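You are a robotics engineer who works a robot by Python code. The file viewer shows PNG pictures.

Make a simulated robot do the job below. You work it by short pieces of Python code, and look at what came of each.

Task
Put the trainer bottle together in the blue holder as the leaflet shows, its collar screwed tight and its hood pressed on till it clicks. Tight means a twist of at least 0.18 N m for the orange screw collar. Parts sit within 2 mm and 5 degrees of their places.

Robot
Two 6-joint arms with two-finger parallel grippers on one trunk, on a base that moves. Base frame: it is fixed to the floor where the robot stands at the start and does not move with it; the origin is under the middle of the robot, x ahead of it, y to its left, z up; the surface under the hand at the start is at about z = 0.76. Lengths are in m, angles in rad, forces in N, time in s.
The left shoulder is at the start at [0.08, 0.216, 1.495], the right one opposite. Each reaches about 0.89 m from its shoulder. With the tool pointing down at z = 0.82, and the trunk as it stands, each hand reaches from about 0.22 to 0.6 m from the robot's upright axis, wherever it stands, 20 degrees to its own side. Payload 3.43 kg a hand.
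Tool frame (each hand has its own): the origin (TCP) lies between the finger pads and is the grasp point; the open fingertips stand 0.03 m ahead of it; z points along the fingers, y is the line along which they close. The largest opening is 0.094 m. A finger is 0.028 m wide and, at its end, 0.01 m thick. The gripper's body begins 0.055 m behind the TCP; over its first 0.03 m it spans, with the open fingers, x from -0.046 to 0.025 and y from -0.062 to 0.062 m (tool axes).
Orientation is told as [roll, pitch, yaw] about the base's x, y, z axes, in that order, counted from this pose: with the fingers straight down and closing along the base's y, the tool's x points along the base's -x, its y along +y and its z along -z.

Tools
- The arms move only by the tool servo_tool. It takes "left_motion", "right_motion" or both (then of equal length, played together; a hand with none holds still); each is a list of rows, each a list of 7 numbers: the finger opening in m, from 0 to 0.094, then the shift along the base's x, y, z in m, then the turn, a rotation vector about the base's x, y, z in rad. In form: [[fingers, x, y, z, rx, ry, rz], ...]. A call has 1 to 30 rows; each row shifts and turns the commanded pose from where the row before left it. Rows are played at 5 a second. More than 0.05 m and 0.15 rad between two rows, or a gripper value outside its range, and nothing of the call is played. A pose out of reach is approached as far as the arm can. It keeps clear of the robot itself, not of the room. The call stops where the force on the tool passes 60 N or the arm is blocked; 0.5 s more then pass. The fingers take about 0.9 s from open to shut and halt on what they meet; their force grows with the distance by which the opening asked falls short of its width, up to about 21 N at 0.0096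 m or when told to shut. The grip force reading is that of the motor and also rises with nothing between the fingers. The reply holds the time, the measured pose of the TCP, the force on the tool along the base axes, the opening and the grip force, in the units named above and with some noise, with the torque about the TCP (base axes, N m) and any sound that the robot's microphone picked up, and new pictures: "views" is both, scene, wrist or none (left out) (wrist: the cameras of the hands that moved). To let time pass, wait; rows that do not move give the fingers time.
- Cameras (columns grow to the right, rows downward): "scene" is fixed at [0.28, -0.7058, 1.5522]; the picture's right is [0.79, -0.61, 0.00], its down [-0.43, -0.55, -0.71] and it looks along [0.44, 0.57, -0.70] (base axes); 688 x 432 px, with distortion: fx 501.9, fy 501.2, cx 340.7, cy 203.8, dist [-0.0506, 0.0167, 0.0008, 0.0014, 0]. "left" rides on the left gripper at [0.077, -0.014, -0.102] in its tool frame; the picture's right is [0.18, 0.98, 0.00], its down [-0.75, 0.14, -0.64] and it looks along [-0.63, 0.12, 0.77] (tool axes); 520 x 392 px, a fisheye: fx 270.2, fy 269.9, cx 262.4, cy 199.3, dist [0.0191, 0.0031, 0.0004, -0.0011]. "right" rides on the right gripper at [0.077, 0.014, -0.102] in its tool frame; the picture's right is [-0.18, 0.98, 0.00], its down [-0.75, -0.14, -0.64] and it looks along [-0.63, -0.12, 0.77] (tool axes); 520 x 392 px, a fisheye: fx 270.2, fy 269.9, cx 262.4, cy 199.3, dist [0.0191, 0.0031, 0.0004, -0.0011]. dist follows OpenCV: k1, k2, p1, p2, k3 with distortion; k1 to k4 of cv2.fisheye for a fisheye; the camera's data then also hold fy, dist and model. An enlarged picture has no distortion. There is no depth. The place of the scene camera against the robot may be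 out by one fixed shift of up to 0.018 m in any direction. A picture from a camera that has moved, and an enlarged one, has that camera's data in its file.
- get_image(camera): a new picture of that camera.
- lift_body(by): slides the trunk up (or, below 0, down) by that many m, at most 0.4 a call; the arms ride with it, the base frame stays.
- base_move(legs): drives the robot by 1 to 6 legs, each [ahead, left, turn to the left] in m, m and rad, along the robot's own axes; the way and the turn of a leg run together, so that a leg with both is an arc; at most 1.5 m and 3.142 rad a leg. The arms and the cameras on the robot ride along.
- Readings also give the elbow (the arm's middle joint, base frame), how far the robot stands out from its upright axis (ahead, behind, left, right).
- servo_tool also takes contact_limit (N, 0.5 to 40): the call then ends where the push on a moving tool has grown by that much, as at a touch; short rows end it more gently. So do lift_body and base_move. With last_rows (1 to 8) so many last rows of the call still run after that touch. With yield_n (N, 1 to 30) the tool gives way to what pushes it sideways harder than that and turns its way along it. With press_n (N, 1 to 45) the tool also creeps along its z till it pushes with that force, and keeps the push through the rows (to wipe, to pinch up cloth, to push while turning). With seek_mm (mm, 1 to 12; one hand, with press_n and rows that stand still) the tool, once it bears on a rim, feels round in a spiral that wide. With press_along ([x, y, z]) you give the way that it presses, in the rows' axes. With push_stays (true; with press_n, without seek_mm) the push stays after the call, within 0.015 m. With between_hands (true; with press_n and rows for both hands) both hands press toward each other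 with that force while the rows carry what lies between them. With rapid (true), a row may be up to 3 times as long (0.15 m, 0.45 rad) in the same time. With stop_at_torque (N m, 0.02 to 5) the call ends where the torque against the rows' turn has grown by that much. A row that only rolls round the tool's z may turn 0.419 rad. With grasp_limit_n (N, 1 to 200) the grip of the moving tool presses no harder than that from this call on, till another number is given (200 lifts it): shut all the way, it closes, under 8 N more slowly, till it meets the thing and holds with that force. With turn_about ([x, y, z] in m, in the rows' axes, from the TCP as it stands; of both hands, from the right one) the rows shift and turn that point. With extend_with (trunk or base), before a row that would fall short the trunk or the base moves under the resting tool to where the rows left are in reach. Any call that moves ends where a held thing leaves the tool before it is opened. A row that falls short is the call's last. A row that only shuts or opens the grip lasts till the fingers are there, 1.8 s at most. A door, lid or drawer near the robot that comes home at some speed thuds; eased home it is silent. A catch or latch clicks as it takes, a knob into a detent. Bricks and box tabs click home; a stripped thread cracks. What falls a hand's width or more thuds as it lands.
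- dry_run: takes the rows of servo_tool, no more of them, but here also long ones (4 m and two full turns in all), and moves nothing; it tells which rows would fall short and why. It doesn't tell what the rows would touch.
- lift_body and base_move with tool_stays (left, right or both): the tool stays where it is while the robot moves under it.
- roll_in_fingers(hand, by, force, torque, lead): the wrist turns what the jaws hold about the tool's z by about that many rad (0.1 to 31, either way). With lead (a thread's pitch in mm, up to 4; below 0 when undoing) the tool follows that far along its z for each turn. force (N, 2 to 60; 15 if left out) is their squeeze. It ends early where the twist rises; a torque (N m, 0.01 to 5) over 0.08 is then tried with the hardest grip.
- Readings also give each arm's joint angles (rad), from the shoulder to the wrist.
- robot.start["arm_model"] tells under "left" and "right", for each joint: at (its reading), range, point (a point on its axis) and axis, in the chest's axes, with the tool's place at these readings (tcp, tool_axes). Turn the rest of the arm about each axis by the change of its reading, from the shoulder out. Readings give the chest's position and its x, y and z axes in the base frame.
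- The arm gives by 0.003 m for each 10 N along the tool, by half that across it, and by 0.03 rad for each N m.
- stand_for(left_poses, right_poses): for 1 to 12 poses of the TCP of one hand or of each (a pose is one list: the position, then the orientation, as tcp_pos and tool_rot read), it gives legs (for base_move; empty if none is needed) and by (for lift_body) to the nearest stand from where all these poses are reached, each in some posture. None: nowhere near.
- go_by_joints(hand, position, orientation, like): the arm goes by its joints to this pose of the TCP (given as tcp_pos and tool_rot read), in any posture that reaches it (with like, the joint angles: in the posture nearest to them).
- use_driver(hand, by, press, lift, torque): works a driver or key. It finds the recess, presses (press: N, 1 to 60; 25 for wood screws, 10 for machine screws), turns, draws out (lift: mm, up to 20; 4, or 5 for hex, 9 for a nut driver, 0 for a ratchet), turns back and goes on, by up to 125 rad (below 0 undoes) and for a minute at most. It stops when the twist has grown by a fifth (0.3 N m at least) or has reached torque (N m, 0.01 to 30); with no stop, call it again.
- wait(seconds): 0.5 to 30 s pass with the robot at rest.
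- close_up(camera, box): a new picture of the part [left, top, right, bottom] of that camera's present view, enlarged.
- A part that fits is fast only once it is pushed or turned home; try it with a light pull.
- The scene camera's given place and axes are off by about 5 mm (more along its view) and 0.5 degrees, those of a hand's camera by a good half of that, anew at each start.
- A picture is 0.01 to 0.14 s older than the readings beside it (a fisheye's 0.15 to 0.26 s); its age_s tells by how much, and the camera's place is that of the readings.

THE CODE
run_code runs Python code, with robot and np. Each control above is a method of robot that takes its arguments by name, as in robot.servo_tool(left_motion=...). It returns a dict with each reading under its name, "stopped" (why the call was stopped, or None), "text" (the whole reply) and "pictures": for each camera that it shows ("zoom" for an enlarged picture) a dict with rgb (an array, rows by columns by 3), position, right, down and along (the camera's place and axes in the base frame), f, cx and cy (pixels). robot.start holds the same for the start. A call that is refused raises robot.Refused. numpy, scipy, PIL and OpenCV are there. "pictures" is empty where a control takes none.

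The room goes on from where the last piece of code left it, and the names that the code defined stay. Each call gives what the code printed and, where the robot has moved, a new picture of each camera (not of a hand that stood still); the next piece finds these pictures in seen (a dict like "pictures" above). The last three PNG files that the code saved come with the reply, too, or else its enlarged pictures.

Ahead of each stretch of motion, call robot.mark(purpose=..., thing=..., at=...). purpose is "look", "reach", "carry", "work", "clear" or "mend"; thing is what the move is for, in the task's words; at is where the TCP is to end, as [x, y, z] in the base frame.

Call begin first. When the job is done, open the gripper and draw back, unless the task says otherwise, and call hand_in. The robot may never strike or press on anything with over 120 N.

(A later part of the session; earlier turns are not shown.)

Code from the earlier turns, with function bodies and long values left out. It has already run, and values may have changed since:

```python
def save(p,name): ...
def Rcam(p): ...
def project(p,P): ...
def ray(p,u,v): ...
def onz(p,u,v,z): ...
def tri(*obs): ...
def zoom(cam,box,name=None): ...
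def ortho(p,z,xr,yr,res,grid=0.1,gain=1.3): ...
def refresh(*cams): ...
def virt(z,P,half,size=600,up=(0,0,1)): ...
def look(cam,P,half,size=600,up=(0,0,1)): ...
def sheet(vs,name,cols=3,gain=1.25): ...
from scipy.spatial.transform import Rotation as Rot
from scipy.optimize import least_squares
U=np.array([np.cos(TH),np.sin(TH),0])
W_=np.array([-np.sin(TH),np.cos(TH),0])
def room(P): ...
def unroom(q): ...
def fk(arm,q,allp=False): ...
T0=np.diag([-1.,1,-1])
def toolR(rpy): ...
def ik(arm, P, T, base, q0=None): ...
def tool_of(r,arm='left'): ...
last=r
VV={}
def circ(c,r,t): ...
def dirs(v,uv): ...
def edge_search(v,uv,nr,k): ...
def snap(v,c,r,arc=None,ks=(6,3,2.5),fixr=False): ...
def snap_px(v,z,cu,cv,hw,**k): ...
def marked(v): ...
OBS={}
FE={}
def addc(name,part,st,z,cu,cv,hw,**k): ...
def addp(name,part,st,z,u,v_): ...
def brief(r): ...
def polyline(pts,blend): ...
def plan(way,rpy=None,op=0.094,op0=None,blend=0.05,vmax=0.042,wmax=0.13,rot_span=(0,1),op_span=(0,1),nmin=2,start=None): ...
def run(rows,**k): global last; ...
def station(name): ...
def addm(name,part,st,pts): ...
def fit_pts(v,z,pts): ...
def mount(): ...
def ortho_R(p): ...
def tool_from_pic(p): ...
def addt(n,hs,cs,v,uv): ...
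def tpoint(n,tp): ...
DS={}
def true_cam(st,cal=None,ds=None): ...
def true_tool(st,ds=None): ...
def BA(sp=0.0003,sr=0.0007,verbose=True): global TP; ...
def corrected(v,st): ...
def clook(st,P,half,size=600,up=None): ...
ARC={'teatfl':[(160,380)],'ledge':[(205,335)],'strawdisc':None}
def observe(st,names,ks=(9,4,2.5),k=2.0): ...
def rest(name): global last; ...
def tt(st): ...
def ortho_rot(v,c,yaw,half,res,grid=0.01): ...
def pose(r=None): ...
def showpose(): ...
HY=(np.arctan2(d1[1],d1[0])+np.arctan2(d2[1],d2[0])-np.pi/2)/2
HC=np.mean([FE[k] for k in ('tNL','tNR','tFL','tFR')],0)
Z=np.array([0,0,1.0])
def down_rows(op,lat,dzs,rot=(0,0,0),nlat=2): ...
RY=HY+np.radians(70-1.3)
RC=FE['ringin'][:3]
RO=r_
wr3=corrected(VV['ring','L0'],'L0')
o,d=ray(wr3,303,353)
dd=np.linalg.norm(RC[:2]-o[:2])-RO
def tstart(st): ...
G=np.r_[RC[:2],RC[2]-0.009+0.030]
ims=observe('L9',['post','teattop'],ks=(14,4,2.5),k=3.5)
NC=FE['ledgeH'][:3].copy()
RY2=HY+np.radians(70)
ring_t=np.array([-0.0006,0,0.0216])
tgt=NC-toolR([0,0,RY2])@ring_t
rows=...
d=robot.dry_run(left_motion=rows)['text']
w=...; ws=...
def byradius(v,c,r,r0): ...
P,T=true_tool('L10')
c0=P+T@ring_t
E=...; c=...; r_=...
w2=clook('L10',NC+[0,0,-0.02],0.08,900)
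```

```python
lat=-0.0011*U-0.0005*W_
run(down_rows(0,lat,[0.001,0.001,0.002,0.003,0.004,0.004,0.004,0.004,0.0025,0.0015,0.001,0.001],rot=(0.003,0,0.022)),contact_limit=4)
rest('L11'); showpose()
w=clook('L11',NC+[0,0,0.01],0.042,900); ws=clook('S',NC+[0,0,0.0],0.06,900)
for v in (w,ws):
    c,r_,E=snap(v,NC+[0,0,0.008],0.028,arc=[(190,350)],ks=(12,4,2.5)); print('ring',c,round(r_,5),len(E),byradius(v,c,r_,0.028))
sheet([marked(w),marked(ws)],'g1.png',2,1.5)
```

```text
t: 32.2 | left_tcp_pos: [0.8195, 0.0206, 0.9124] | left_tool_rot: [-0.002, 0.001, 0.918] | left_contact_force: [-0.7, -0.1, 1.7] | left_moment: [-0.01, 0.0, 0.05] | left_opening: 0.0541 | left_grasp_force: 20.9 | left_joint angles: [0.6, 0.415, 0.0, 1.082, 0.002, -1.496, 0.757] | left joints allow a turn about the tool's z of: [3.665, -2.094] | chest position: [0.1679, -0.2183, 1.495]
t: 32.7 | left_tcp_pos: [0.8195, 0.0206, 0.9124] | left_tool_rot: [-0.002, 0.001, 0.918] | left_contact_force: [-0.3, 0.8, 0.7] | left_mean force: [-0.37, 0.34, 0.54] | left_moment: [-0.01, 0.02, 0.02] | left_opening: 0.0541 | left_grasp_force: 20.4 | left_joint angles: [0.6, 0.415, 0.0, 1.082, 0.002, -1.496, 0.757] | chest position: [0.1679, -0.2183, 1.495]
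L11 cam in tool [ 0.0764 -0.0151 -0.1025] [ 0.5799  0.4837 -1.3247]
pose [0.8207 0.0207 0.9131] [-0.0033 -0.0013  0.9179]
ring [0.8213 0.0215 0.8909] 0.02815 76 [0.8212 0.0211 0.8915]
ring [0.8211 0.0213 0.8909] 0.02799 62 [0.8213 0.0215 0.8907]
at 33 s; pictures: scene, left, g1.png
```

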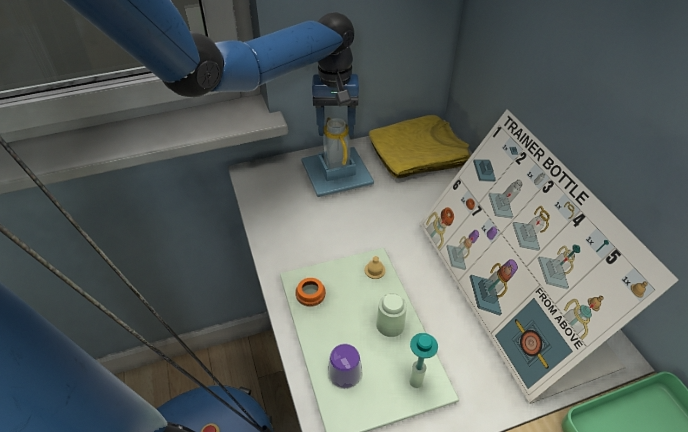

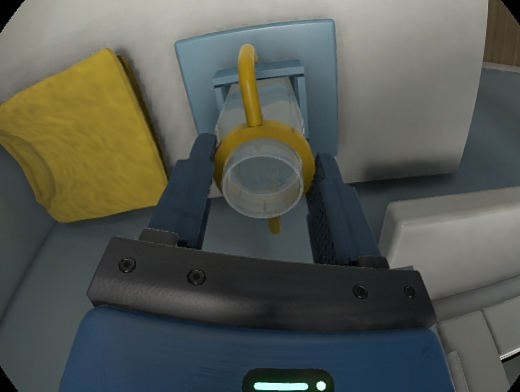

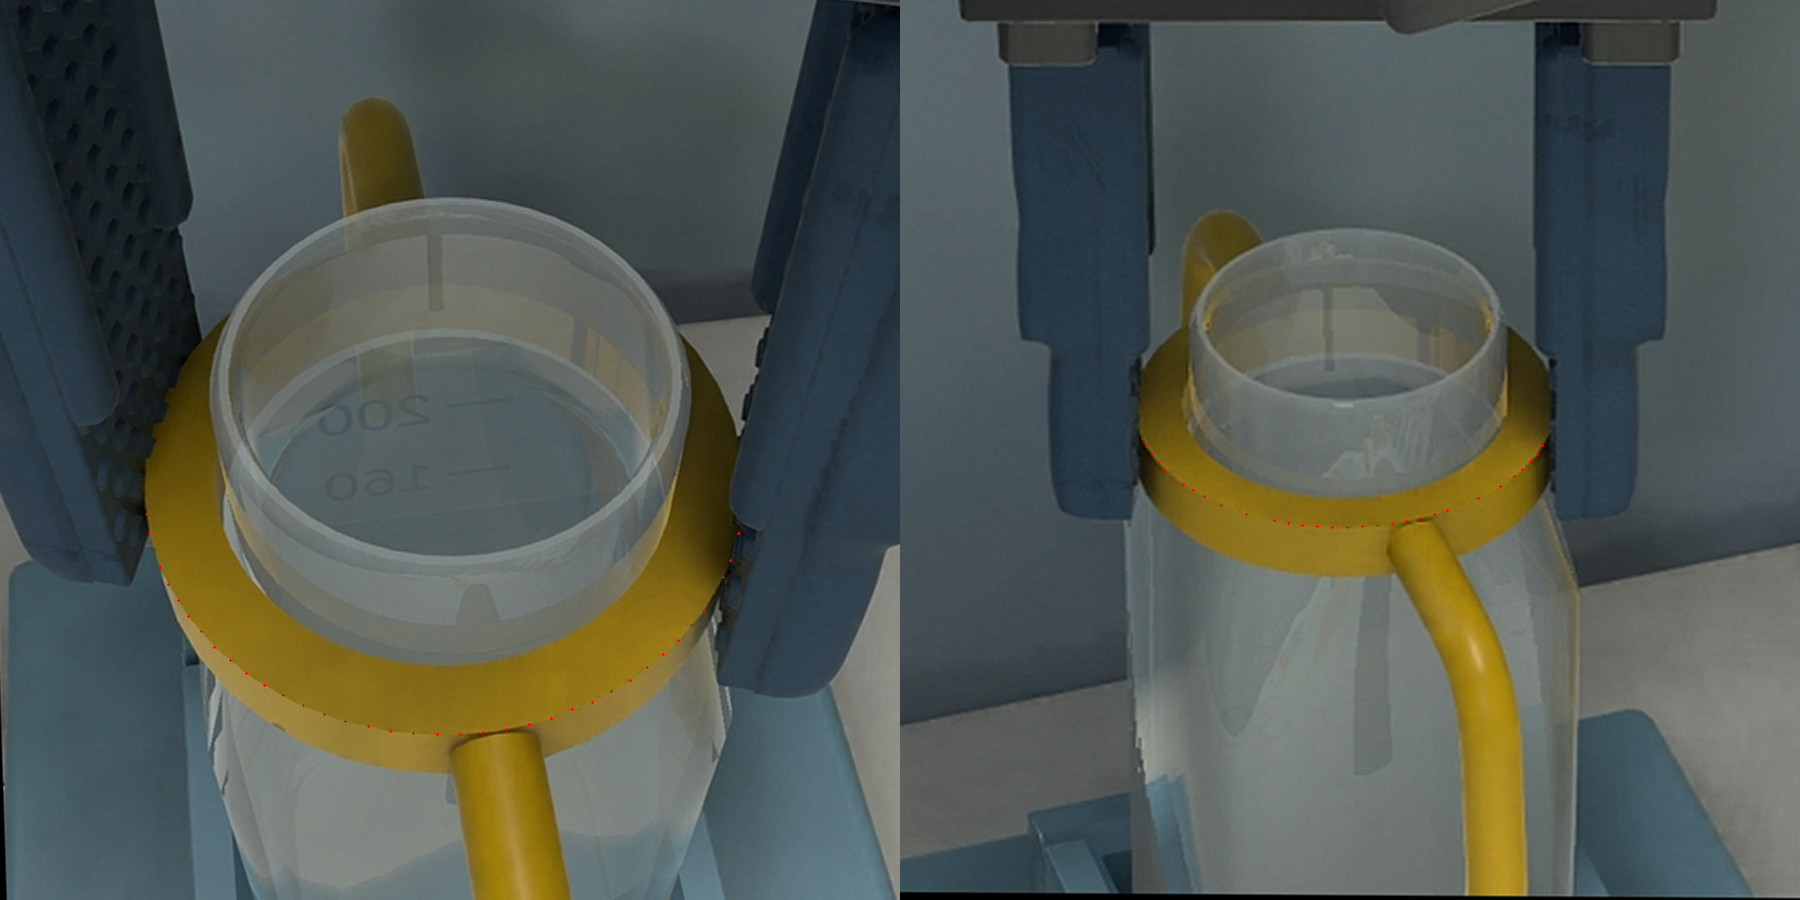

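```python
P,R_=pose(); SC=FE['strawtop'][:3].copy(); print(SC,FE['strawdisc'])
YW=0.918
robot.mark(purpose='clear',thing='handle ring',at=[float(P[0]),float(P[1]),0.96])
run([[0.072,0,0,0,0,0,0]])
robot.mark(purpose='reach',thing='straw',at=[float(SC[0]),float(SC[1]),0.916])
rows=plan([np.r_[P[:2],0.975],np.r_[SC[:2],0.975],np.r_[SC[:2],0.94]],[0,0,YW],op=0.05,op0=0.072,op_span=(0.2,0.8),blend=[0.035,0.03])
d=robot.dry_run(left_motion=rows)['text']; print(len(rows),d)
if 'every row' in d:
    run(rows); rest('L12'); showpose()
    ims=observe('L12',['strawtop','post'],ks=(20,5,2.5),k=3.2)
    ws=clook('S',NC,0.06,600)
    c,r_,E=snap(ws,NC+[0,0,0.008],0.028,arc=[(190,350)],ks=(12,4,2.5)); print('ring',c,round(r_,5),len(E))
    sheet(ims+[marked(ws)],'g1.png',3,1.3)
```

```text
[ 0.603  -0.483   0.8963] [ 0.603  -0.4831  0.8842  0.0205]
t: 33.5 | left_tcp_pos: [0.8197, 0.0205, 0.9119] | left_tool_rot: [-0.002, 0.001, 0.918] | left_contact_force: [0.4, -0.1, -0.1] | left_mean force: [-0.16, 0.06, -0.03] | left_moment: [0.0, -0.01, 0.03] | left_opening: 0.0723 | left_grasp_force: 0.0 | left_joint angles: [0.599, 0.415, 0.0, 1.08, 0.002, -1.494, 0.759] | left joints allow a turn about the tool's z of: [3.665, -2.094] | chest position: [0.1681, -0.2182, 1.4949]
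18 every row is in reach
t: 37.5 | left_tcp_pos: [0.6022, -0.4829, 0.9416] | left_tool_rot: [0.0, -0.001, 0.921] | left_contact_force: [0.3, 0.0, 0.5] | left_moment: [0.01, 0.01, 0.0] | left_opening: 0.0505 | left_grasp_force: 0.1 | left_joint angles: [-0.567, 0.436, 0.0, 1.138, -0.003, -1.574, 1.929] | left joints allow a turn about the tool's z of: [4.887, -1.047] | chest position: [0.1681, -0.2179, 1.495]
t: 38.0 | left_tcp_pos: [0.6024, -0.4832, 0.942] | left_tool_rot: [-0.002, -0.001, 0.921] | left_contact_force: [0.5, 0.7, 0.4] | left_mean force: [-0.14, 0.02, -0.04] | left_moment: [0.06, 0.01, 0.0] | left_opening: 0.0505 | left_grasp_force: 0.0 | left_joint angles: [-0.567, 0.436, 0.0, 1.141, -0.002, -1.574, 1.927] | chest position: [0.1679, -0.2185, 1.4949]
L12 cam in tool [ 0.0765 -0.0147 -0.1   ] [ 0.5806  0.481  -1.3259]
pose [ 0.6029 -0.4828  0.9401] [-0.0011 -0.0017  0.9208]
strawtop L12 [0.3  0.64 0.  ] -0.05 178
post L12 [0.25 0.05 0.  ] -0.11 165
ring [0.821  0.0212 0.8909] 0.02795 73
at 38 s; pictures: scene, left, g1.png
```

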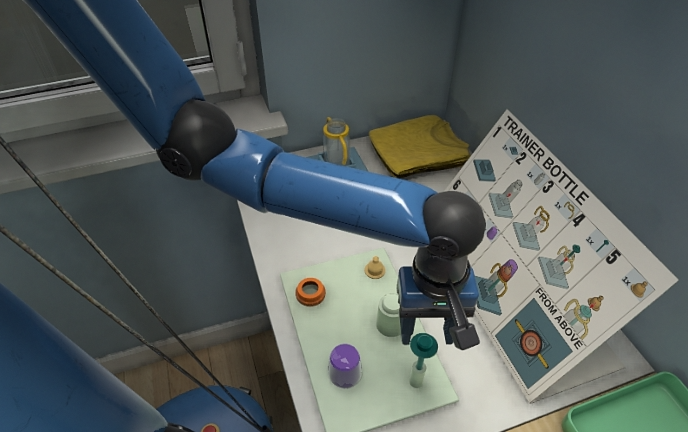

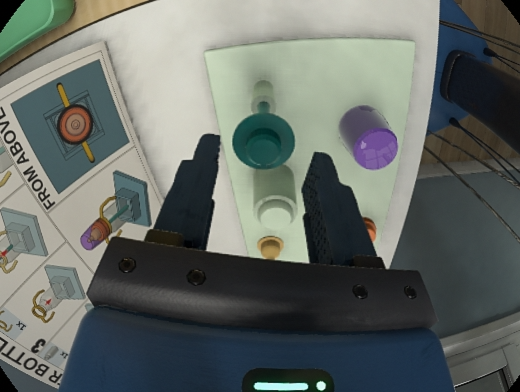

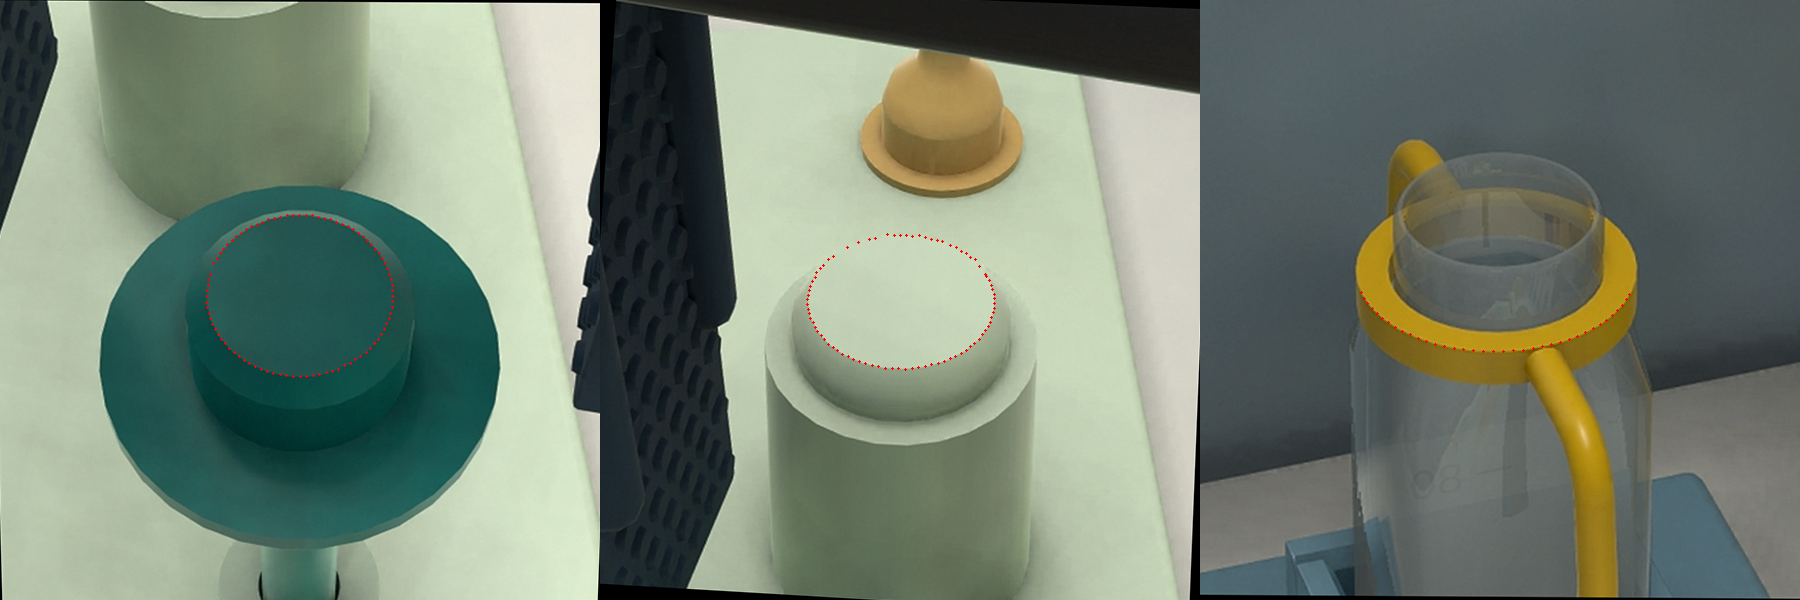

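```python
def resect(st,sp=0.0008,sr=0.0012):
    obs=[(f,k,d[np.linspace(0,len(d)-1,min(len(d),24)).astype(int)]) for (f,s),(k,d) in OBS.items() if s==st and len(d)]
    def res(e):
        o,dR=true_cam(st,None,{st:e}); out=[e/np.r_[[sp]*3,[sr]*3]]
        for f,k,d in obs:
            d=d@dR.T; F=FE[f]
            if k=='c': Q=o+d*((F[2]-o[2])/d[:,2:]); out.append((np.hypot(Q[:,0]-F[0],Q[:,1]-F[1])-F[3])/0.0002)
            else: out.append(np.cross(F-o,d[0])/0.0003)
        return np.concatenate(out)
    s=least_squares(res,np.zeros(6),x_scale=1e-3,loss='soft_l1',f_scale=2); DS[st]=s.x; print('resect',st,(s.x*1000).round(2),round(s.cost,1),tt(st))
observe('L12',['strawdisc','hoodtop'],ks=(8,4,2.5),k=1.5)
resect('L12'); P,T=true_tool('L12'); print('knob in tool',T.T@(SC-P),T.T@(FE['strawdisc'][:3]-P))
wS=corrected(VV['straw','S'],'S'); o,d=ray(wS,307,302); print('stand top z',o[2]+d[2]*np.linalg.norm(SC[:2]-o[:2])/np.linalg.norm(d[:2]))
G=np.r_[SC[:2],FE['strawdisc'][2]+0.0012+0.030]
run(plan([G],[0,0,YW],op=0.036,op0=0.05,vmax=0.012,start=tstart('L12')))
rest('L13'); observe('L13',['strawtop','strawdisc','hoodtop'],ks=(16,4,2.5),k=2.5); resect('L13')
P,T=true_tool('L13'); e=T.T@(FE['strawdisc'][:3]-P); print('disc in tool',e)
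sheet([clook('L13',SC,0.035,700),clook('S',SC,0.04,700)],'g1.png',2,1.4)
```

```text
strawdisc L12 [0.14 0.52 0.  ] 0.12 134
hoodtop L12 [0.66 0.44 0.  ] -0.09 173
resect L12 [-0.35 -1.28  0.39  1.95 -0.52  1.61] 15.1 (array([ 0.6025, -0.4838,  0.9407]), array([-0.0003, -0.0035,  0.9224]))
knob in tool [-0.0008  0.0001  0.0443] [-0.0007  0.0001  0.0564]
stand top z 0.81721464086559
t: 39.0 | left_tcp_pos: [0.6031, -0.4855, 0.9158] | left_tool_rot: [0.007, -0.002, 0.912] | left_contact_force: [0.8, -0.2, 1.7] | left_moment: [-0.05, -0.03, -0.01] | left_opening: 0.0377 | left_grasp_force: 0.2 | left_joint angles: [-0.564, 0.461, 0.0, 1.018, 0.0, -1.485, 1.916] | left joints allow a turn about the tool's z of: [4.887, -1.047] | chest position: [0.1678, -0.2184, 1.495]
t: 39.5 | left_tcp_pos: [0.6029, -0.4853, 0.9157] | left_tool_rot: [0.006, -0.002, 0.911] | left_contact_force: [-0.5, -0.6, 0.9] | left_mean force: [0.13, -0.4, 1.68] | left_moment: [-0.03, -0.02, 0.0] | left_opening: 0.0377 | left_grasp_force: 0.1 | left_joint angles: [-0.565, 0.459, 0.0, 1.019, 0.0, -1.484, 1.916] | chest position: [0.1679, -0.2183, 1.495]
L13 cam in tool [ 0.0756 -0.0147 -0.1014] [ 0.5799  0.4799 -1.3237]
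strawtop L13 [-0.01 -0.86  0.  ] 0.01 171
strawdisc L13 [ 0.04 -0.62  0.  ] -0.01 157
hoodtop L13 [0.15 0.26 0.  ] 0.05 175
resect L13 [-0.02  1.14  0.53 -4.95 -0.89  2.38] 14.2 (array([ 0.6037, -0.4836,  0.9153]), array([0.0026, 0.0016, 0.9155]))
disc in tool [-0.      0.0008  0.0311]
at 40 s; pictures: scene, left, g1.png
```

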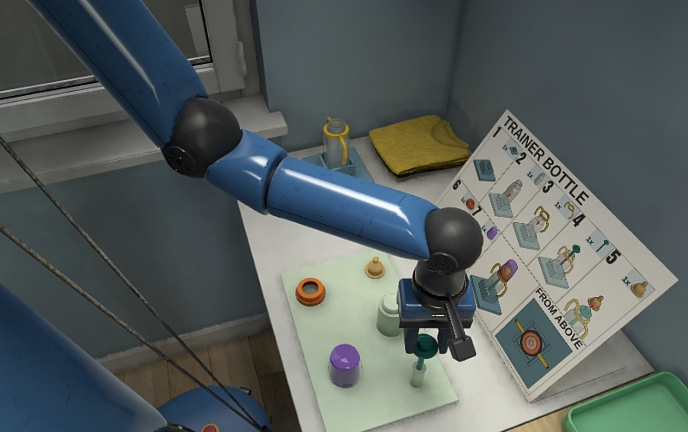

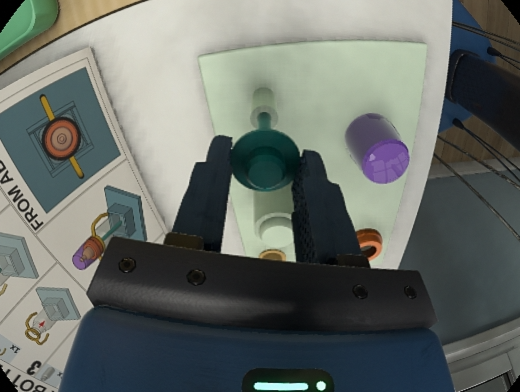

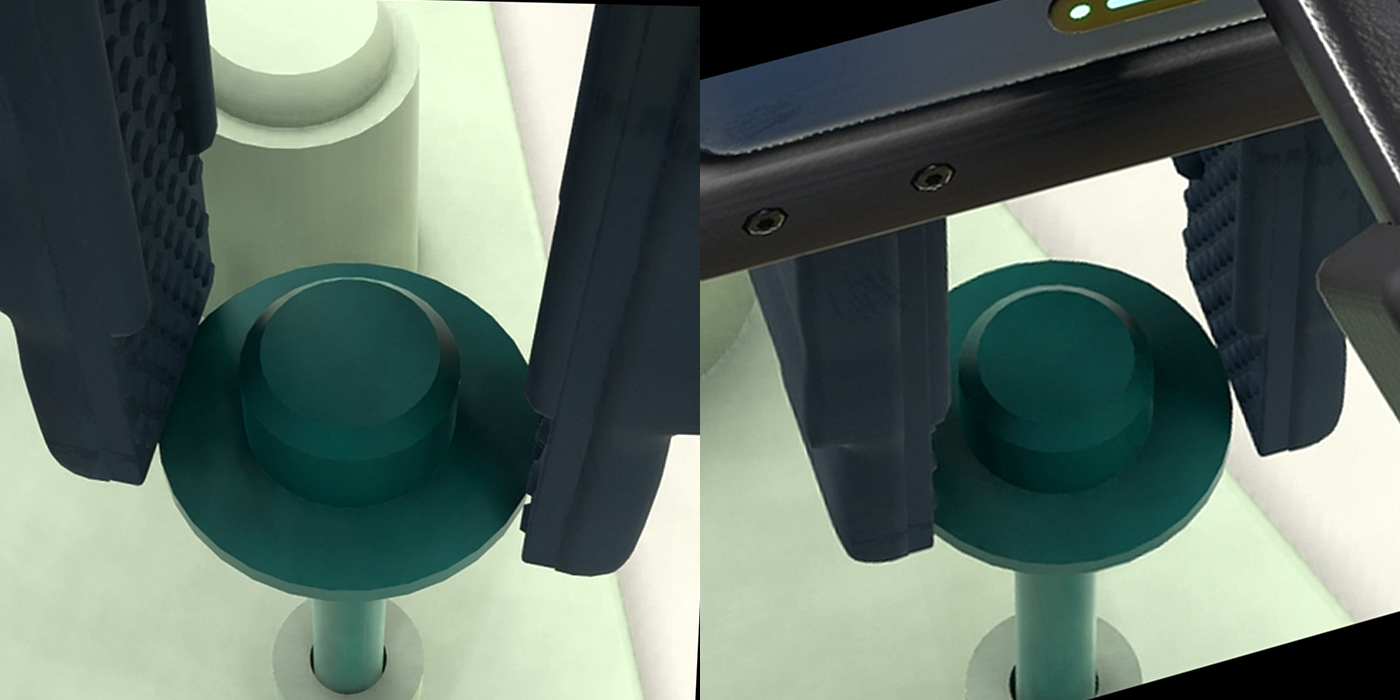

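```python
for f in ('strawtop','strawdisc','hoodtop'): OBS.pop((f,'L13'))
run([[0.034,0,0.0005,0.0013,-0.002,0,0],[0,0,0,0,0,0,0]]); station('L14'); showpose()
w=clook('L14',SC,0.035,700); ws=clook('S',SC-[0,0,0.03],0.06,700)
sheet([w,ws],'g1.png',2,1.4)
```

```text
t: 40.2 | left_tcp_pos: [0.6039, -0.4821, 0.9153] | left_tool_rot: [0.006, 0.008, 0.913] | left_contact_force: [0.0, -0.3, -0.5] | left_moment: [-0.01, 0.0, 0.0] | left_opening: 0.0208 | left_grasp_force: 20.8 | left_joint angles: [-0.56, 0.452, 0.0, 1.035, 0.009, -1.489, 1.911] | left joints allow a turn about the tool's z of: [4.887, -1.047] | chest position: [0.168, -0.2183, 1.4949]
L14 cam in tool [ 0.0766 -0.0143 -0.1022] [ 0.5777  0.4851 -1.3267]
pose [ 0.6046 -0.4819  0.9156] [0.0031 0.0063 0.9105]
at 40 s; pictures: scene, left, g1.png
```

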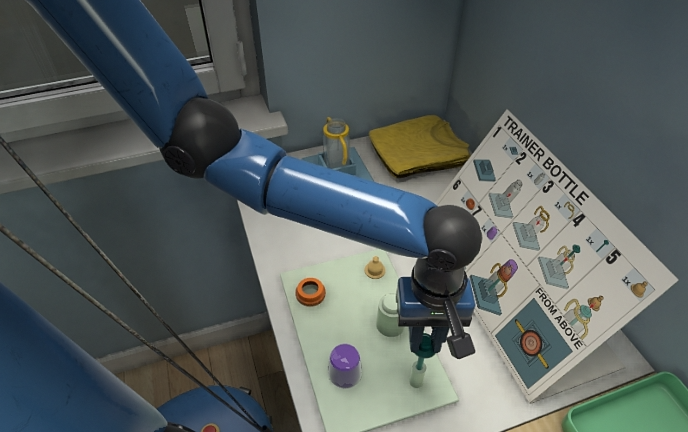

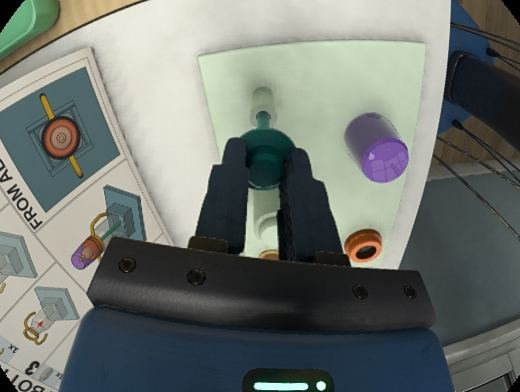

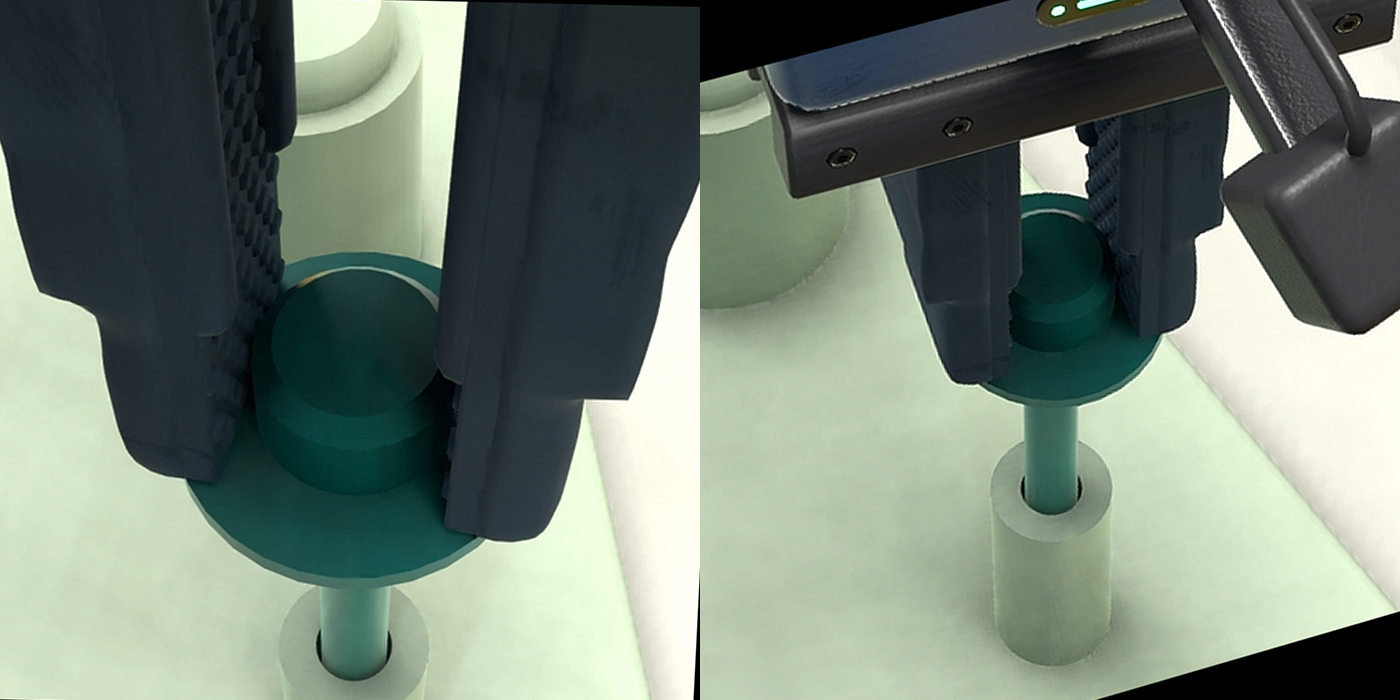

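```python
P,R_=pose(); NC[:2]=[0.8215,0.0211]
robot.mark(purpose='carry',thing='straw',at=[float(NC[0]),float(NC[1]),0.938])
rows=plan([np.r_[0.6038,-0.4826,1.028],np.r_[NC[:2],1.072]],[0.001,0.002,YW],op=0,blend=[0.045])
d=robot.dry_run(left_motion=rows)['text']; print(len(rows),d)
if 'every row' in d:
    run(rows); rest('L15'); showpose()
    w=clook('L15',NC+[0,0,0.04],0.06,800); ws=clook('S',NC+[0,0,0.08],0.1,800)
    sheet([w,ws],'g1.png',2,1.5)
```

```text
18 left hand would fall short: row 11, 13 (row 11: joint 5 at its end (1 is at the shoulder); short by 0.041 m and 0.0 rad; another posture of the arm reaches the last pose; with extend_with the robot looks for a place from which the rows are in reach)
at 40 s; pictures: scene
```

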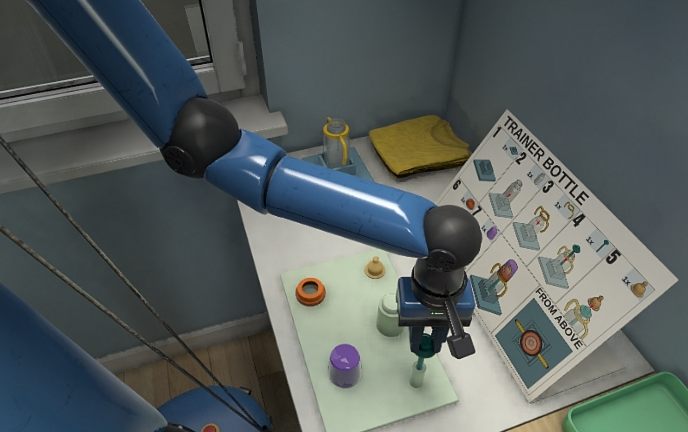

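```python
A=np.r_[0.6038,-0.4826,0]; Bn=np.r_[NC[:2],0]
rows=plan([A+1.025*Z,A+0.55*(Bn-A)+0.02*U+1.035*Z,A+0.88*(Bn-A)+0.008*U+1.066*Z,Bn+1.068*Z],[0.001,0.002,YW],op=0,blend=[0.045,0.08,0.04])
d=robot.dry_run(left_motion=rows)['text']; print(len(rows),d)
if 'every row' in d:
    run(rows); rest('L15'); showpose()
    w=clook('L15',NC+[0,0,0.04],0.06,800); ws=clook('S',NC+[0,0,0.08],0.1,800)
    sheet([w,ws],'g1.png',2,1.5)
```

```text
18 every row is in reach
t: 44.3 | left_tcp_pos: [0.8207, 0.02, 1.0697] | left_tool_rot: [0.0, -0.001, 0.92] | left_contact_force: [0.2, 0.1, 0.9] | left_moment: [0.01, 0.03, -0.02] | left_opening: 0.0202 | left_grasp_force: 21.1 | left_joint angles: [0.597, 0.44, 0.0, 1.539, -0.002, -1.977, 0.763] | left joints allow a turn about the tool's z of: [3.665, -2.094] | chest position: [0.168, -0.2185, 1.4949]
t: 44.8 | left_tcp_pos: [0.8206, 0.0199, 1.0695] | left_tool_rot: [0.0, -0.001, 0.92] | left_contact_force: [0.9, 0.3, -0.9] | left_mean force: [-0.31, -0.39, -0.18] | left_moment: [0.0, 0.01, -0.01] | left_opening: 0.0202 | left_grasp_force: 20.8 | left_joint angles: [0.597, 0.44, 0.0, 1.539, -0.002, -1.977, 0.763] | chest position: [0.168, -0.2182, 1.4949]
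L15 cam in tool [ 0.0787 -0.0145 -0.1004] [ 0.5807  0.4821 -1.3266]
pose [0.8198 0.0186 1.068 ] [ 0.0007 -0.0023  0.9188]
at 45 s; pictures: scene, left, g1.png
```

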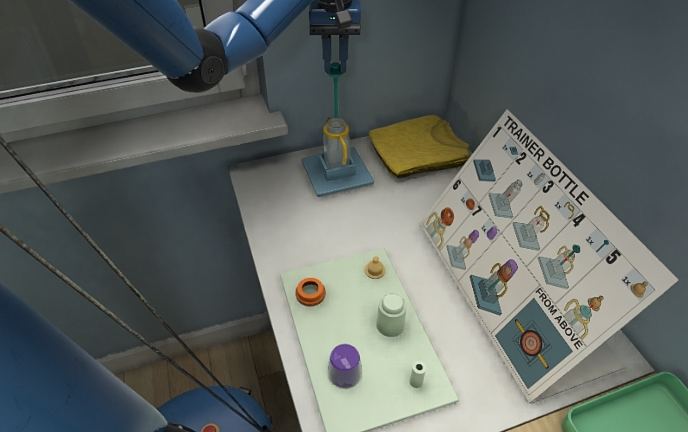

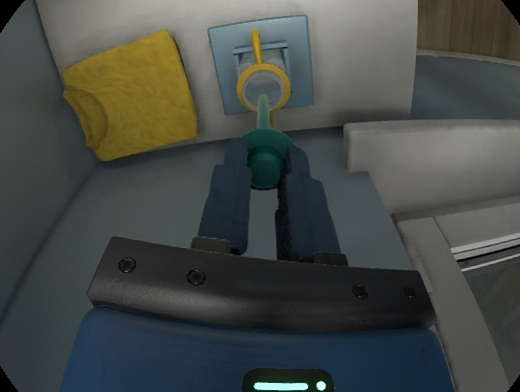

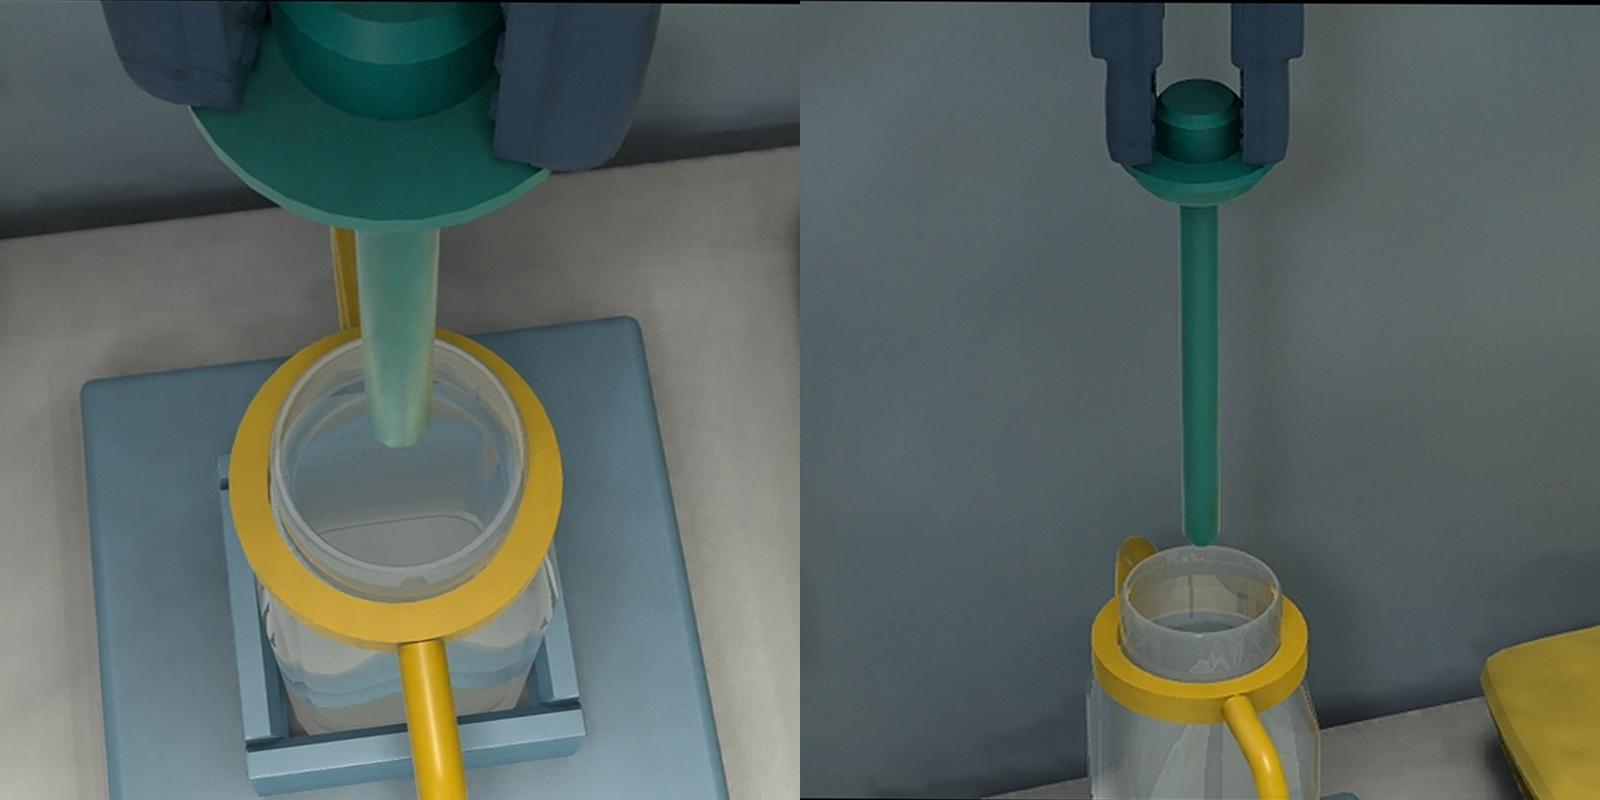

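```python
def mpose():
    P,R_=pose(); P2=np.array(last['left_tcp_pos']); R2=Rot.from_euler('xyz',last['left_tool_rot'])
    return (P+P2)/2,Rot.from_quat([R_.as_quat(),R2.as_quat()]).mean()
P,T=true_tool('L15'); wk=clook('L15',P+T@[0,0,0.025],0.025,700)
c,r_,E=snap(wk,P+T@[0,0,0.0192],0.009,ks=(20,5,2.5)); c=byradius(wk,c,r_,0.009); knob_t=T.T@(c-P); print('knob in tool',knob_t,len(E))
tgt=NC-toolR([0,0,YW])@np.r_[knob_t[:2],0]
run(plan([np.r_[tgt[:2],1.04],np.r_[tgt[:2],0.950]],[0,0,YW],op=0,vmax=0.03,blend=0.02,start=mpose()))
rest('L16'); showpose()
w=clook('L16',NC+[0,0,0.028],0.04,900); ws=clook('S',NC+[0,0,0.02],0.05,900)
P,T=true_tool('L16')
for v in (w,ws):
    c,r_,E=snap(v,P+T@knob_t,0.009,ks=(14,4,2.5)); print('knob',c,round(r_,5),len(E))
    c2,r2,E=snap(v,NC+[0,0,0.022],0.0198,arc=[(215,325)],ks=(5,3),fixr=True); print('neck',c2,len(E))
    c3,r3,E=snap(v,NC+[0,0,0.008],0.028,arc=[(190,350)],ks=(12,4,2.5)); print('ring',c3,round(r3,5),len(E))
sheet([marked(w),marked(ws)],'g1.png',2,1.5)
```

```text
knob in tool [ 0.0028 -0.0011  0.0157] 101
t: 46.6 | left_tcp_pos: [0.8222, 0.0261, 0.9499] | left_tool_rot: [-0.002, -0.001, 0.92] | left_contact_force: [-0.1, 0.8, -0.6] | left_moment: [0.01, 0.01, 0.0] | left_opening: 0.0202 | left_grasp_force: 21.1 | left_joint angles: [0.606, 0.408, 0.0, 1.21, 0.0, -1.616, 0.754] | left joints allow a turn about the tool's z of: [3.665, -2.269] | chest position: [0.1679, -0.2182, 1.495]
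t: 47.1 | left_tcp_pos: [0.8224, 0.026, 0.9494] | left_tool_rot: [0.0, -0.001, 0.92] | left_contact_force: [0.2, 0.4, 0.3] | left_mean force: [0.17, -0.3, -0.41] | left_moment: [0.0, 0.04, -0.02] | left_opening: 0.0202 | left_grasp_force: 20.9 | left_joint angles: [0.606, 0.41, 0.0, 1.208, 0.0, -1.614, 0.754] | chest position: [0.168, -0.2182, 1.4949]
L16 cam in tool [ 0.0771 -0.0142 -0.1021] [ 0.5818  0.4824 -1.3228]
pose [0.8222 0.0264 0.9497] [ 0.0001 -0.0038  0.9222]
knob [0.8213 0.0235 0.934 ] 0.009 98
neck [0.8213 0.0214 0.9049] 17
ring [0.8216 0.0236 0.8909] 0.02925 51
knob [0.8223 0.024  0.934 ] 0.01017 49
neck [0.8221 0.0217 0.9049] 40
ring [0.8212 0.0213 0.8909] 0.02801 63
at 47 s; pictures: scene, left, g1.png
```

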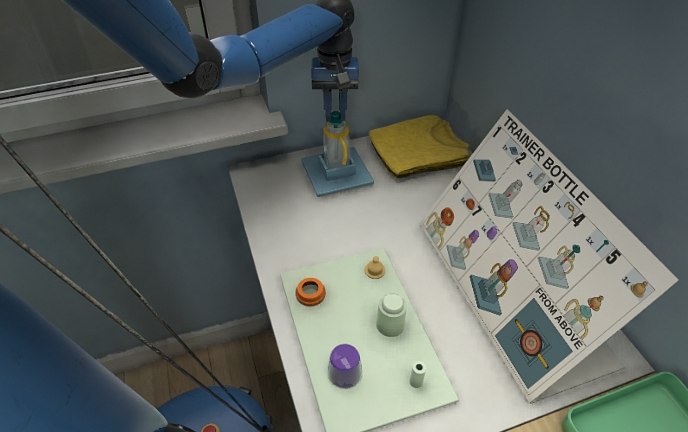

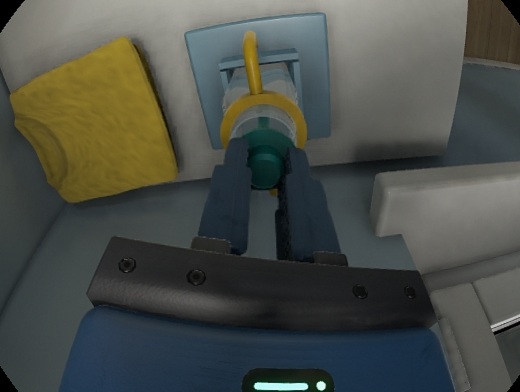

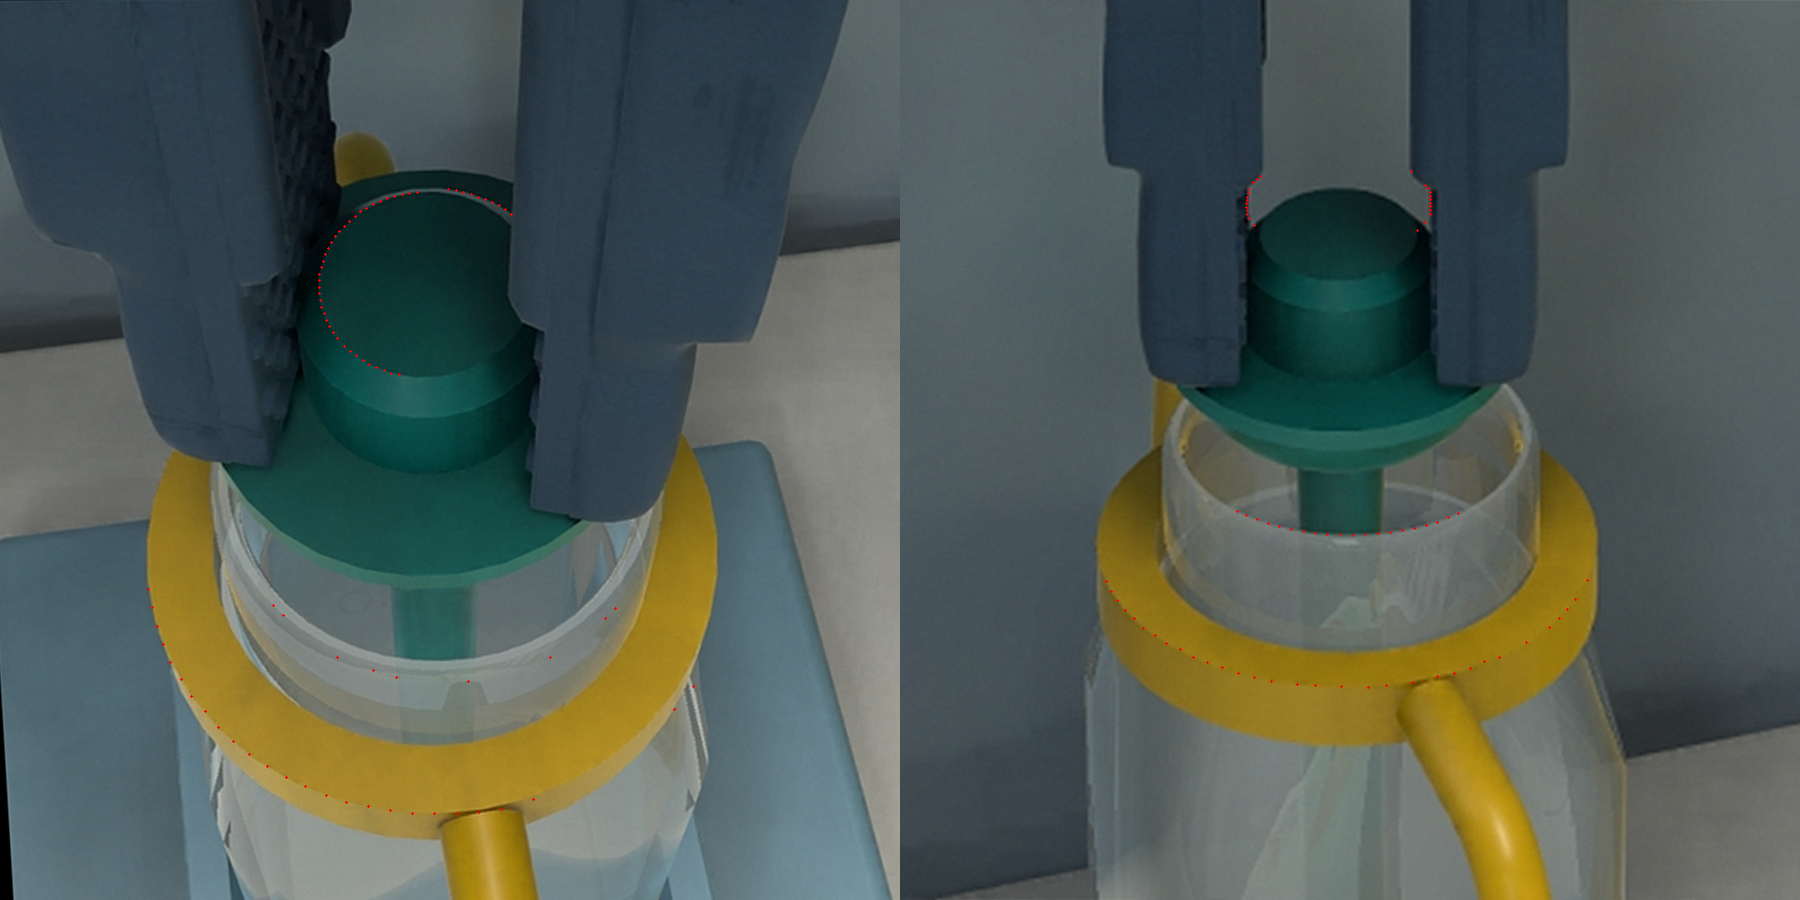

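```python
def tri_c(*vc):
    A=np.zeros((3,3)); b=np.zeros(3); rs=[]
    for v,c in vc:
        o=v['position']; d=(c-o)/np.linalg.norm(c-o); M=np.eye(3)-np.outer(d,d); A+=M; b+=M@o; rs.append((o,d))
    P=np.linalg.solve(A,b); return P,round(float(np.linalg.norm(np.cross(P-rs[0][0],rs[0][1]))*2000),2)
def msnap(v,z,pts,**k):
    c,r_=fit_pts(v,z,pts); k.setdefault('ks',(3.5,2.5)); return snap(v,c,r_,**k)
w['marks']=[]; ws['marks']=[]
FE['ringH']=np.r_[0.8212,0.0213,0.8909,0.028]; ARC['ringH']=[(170,370)]
c3,r3,E=msnap(w,0.8909,[(147,555),(717,555),(430,814),(250,750),(620,745)],arc=[(160,380)]); print('ring',c3,r3,len(E))
OBS['ringH','L16']=('c',dirs(w['nom'],E)); resect('L16'); mk=w['marks']; w=corrected(w['nom'],'L16'); w['marks']=mk
ck,rk,E=msnap(w,0.931,[(319,284),(428,192),(425,378),(500,351)],arc=[(100,320)]); print('knob',ck,rk,len(E))
cs_,rs_,E=msnap(ws,0.931,[(359,235),(518,235),(439,188),(439,280)]); print('knob',cs_,rs_,len(E))
K,e=tri_c((w,ck),(ws,cs_)); P,T=true_tool('L16'); print(K,e,'in tool',T.T@(K-P))
cn,rn,E=msnap(w,0.9049,[(438,670),(219,480),(655,490),(300,624)],arc=[(190,350)]); print('neck',cn,rn,len(E))
sheet([marked(w),marked(ws)],'g1.png',2,1.5)
```

```text
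ring [0.8206 0.0231 0.8909] 0.02816706066341087 110
resect L16 [ 0.77 -1.32 -0.81 -0.41 -0.15 -0.19] 2.6 (array([0.823 , 0.025 , 0.9489]), array([-0.0002, -0.0035,  0.9221]))
knob [0.8226 0.0236 0.931 ] 0.008987845612817675 84
knob [0.8214 0.0228 0.931 ] 0.00881233979355428 124
[0.8231 0.0249 0.9292] 0.3 in tool [ 0.0001 -0.0002  0.0197]
neck [0.8218 0.0213 0.9049] 0.020028933698537095 78
at 47 s; pictures: g1.png
```

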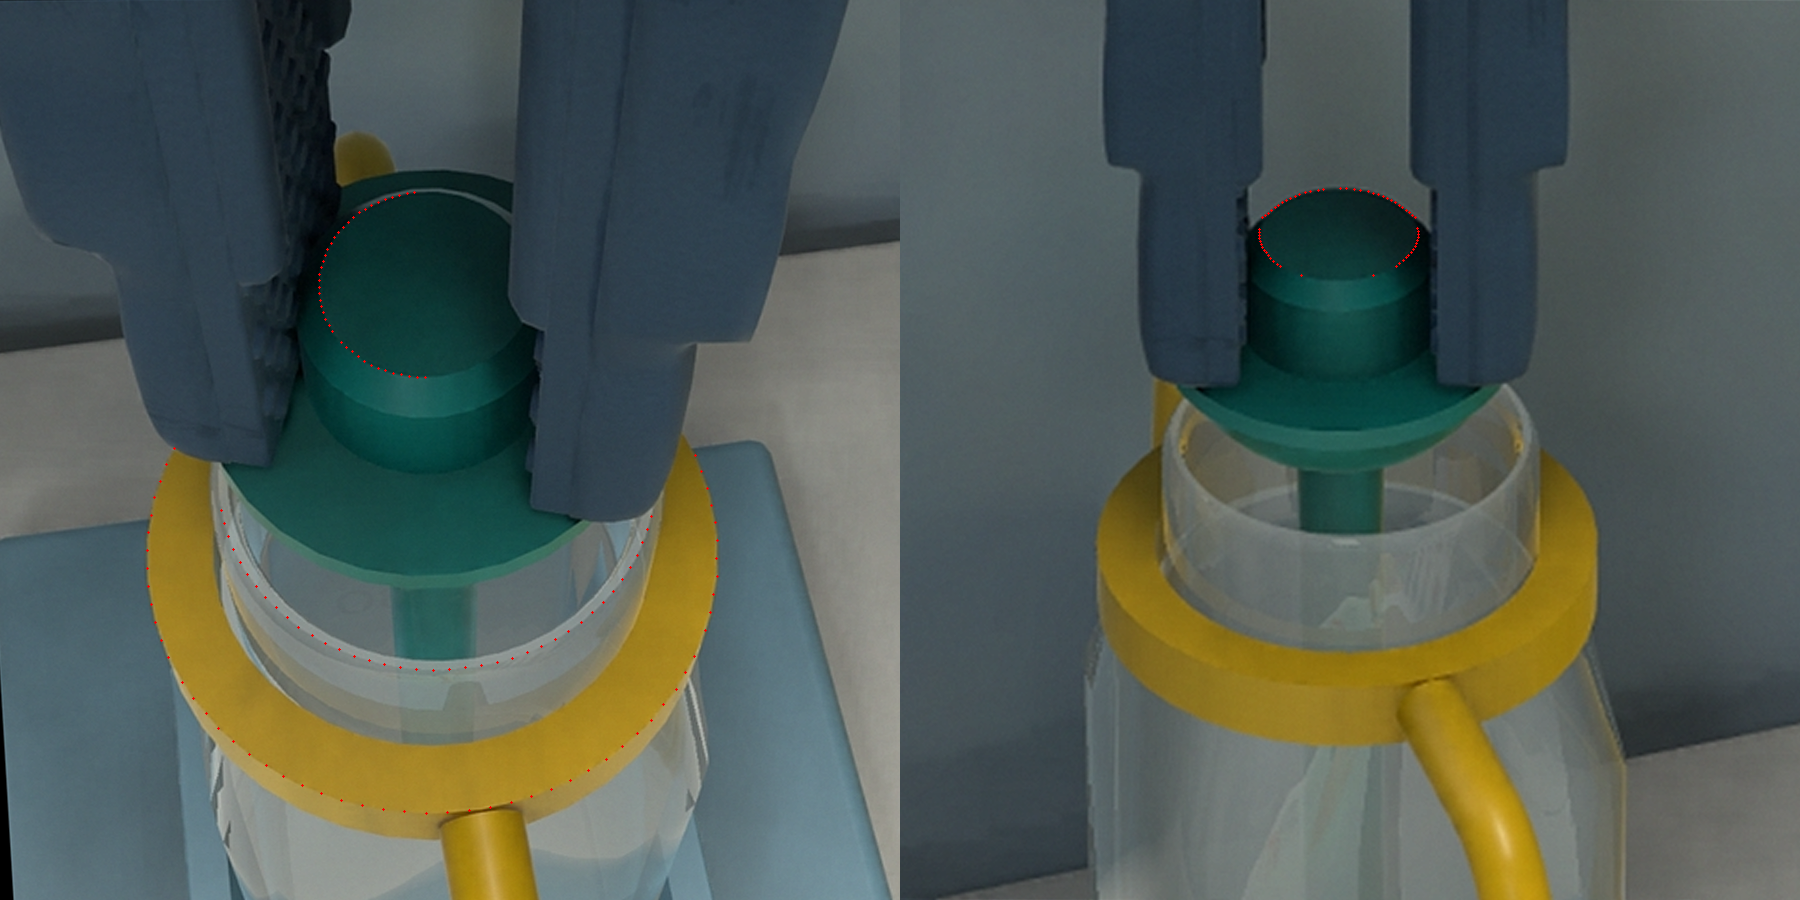

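```python
NC[:2]=[0.8218,0.0212]
run(down_rows(0,np.array([-0.0013,-0.0037,0]),[0.001,0.0015,0.002,0.002,0.002,0.0015,0.001,0.001]),contact_limit=4)
rest('L17'); showpose()
w=clook('L17',NC+[0,0,0.024],0.04,900); ws=clook('S',NC+[0,0,0.02],0.05,900)
sheet([w,ws],'g1.png',2,1.6)
```

```text
t: 48.8 | left_tcp_pos: [0.8196, 0.0228, 0.9399] | left_tool_rot: [0.0, -0.001, 0.92] | left_contact_force: [0.8, -0.4, 0.8] | left_moment: [0.0, 0.02, 0.02] | left_opening: 0.0202 | left_grasp_force: 20.8 | left_joint angles: [0.6, 0.405, 0.0, 1.182, 0.0, -1.585, 0.759] | left joints allow a turn about the tool's z of: [3.665, -2.094] | chest position: [0.1678, -0.2182, 1.495]
t: 49.3 | left_tcp_pos: [0.8196, 0.0228, 0.9398] | left_tool_rot: [-0.002, -0.001, 0.92] | left_contact_force: [0.5, 0.1, 2.5] | left_mean force: [0.62, 0.48, 2.28] | left_moment: [-0.05, 0.07, 0.0] | left_opening: 0.0202 | left_grasp_force: 20.7 | left_joint angles: [0.6, 0.407, 0.0, 1.178, 0.0, -1.583, 0.759] | chest position: [0.1674, -0.2184, 1.495]
L17 cam in tool [ 0.0758 -0.0167 -0.1017] [ 0.5805  0.4813 -1.3237]
pose [0.8221 0.0225 0.9396] [-0.002  -0.0022  0.9216]
at 49 s; pictures: scene, left, g1.png
```

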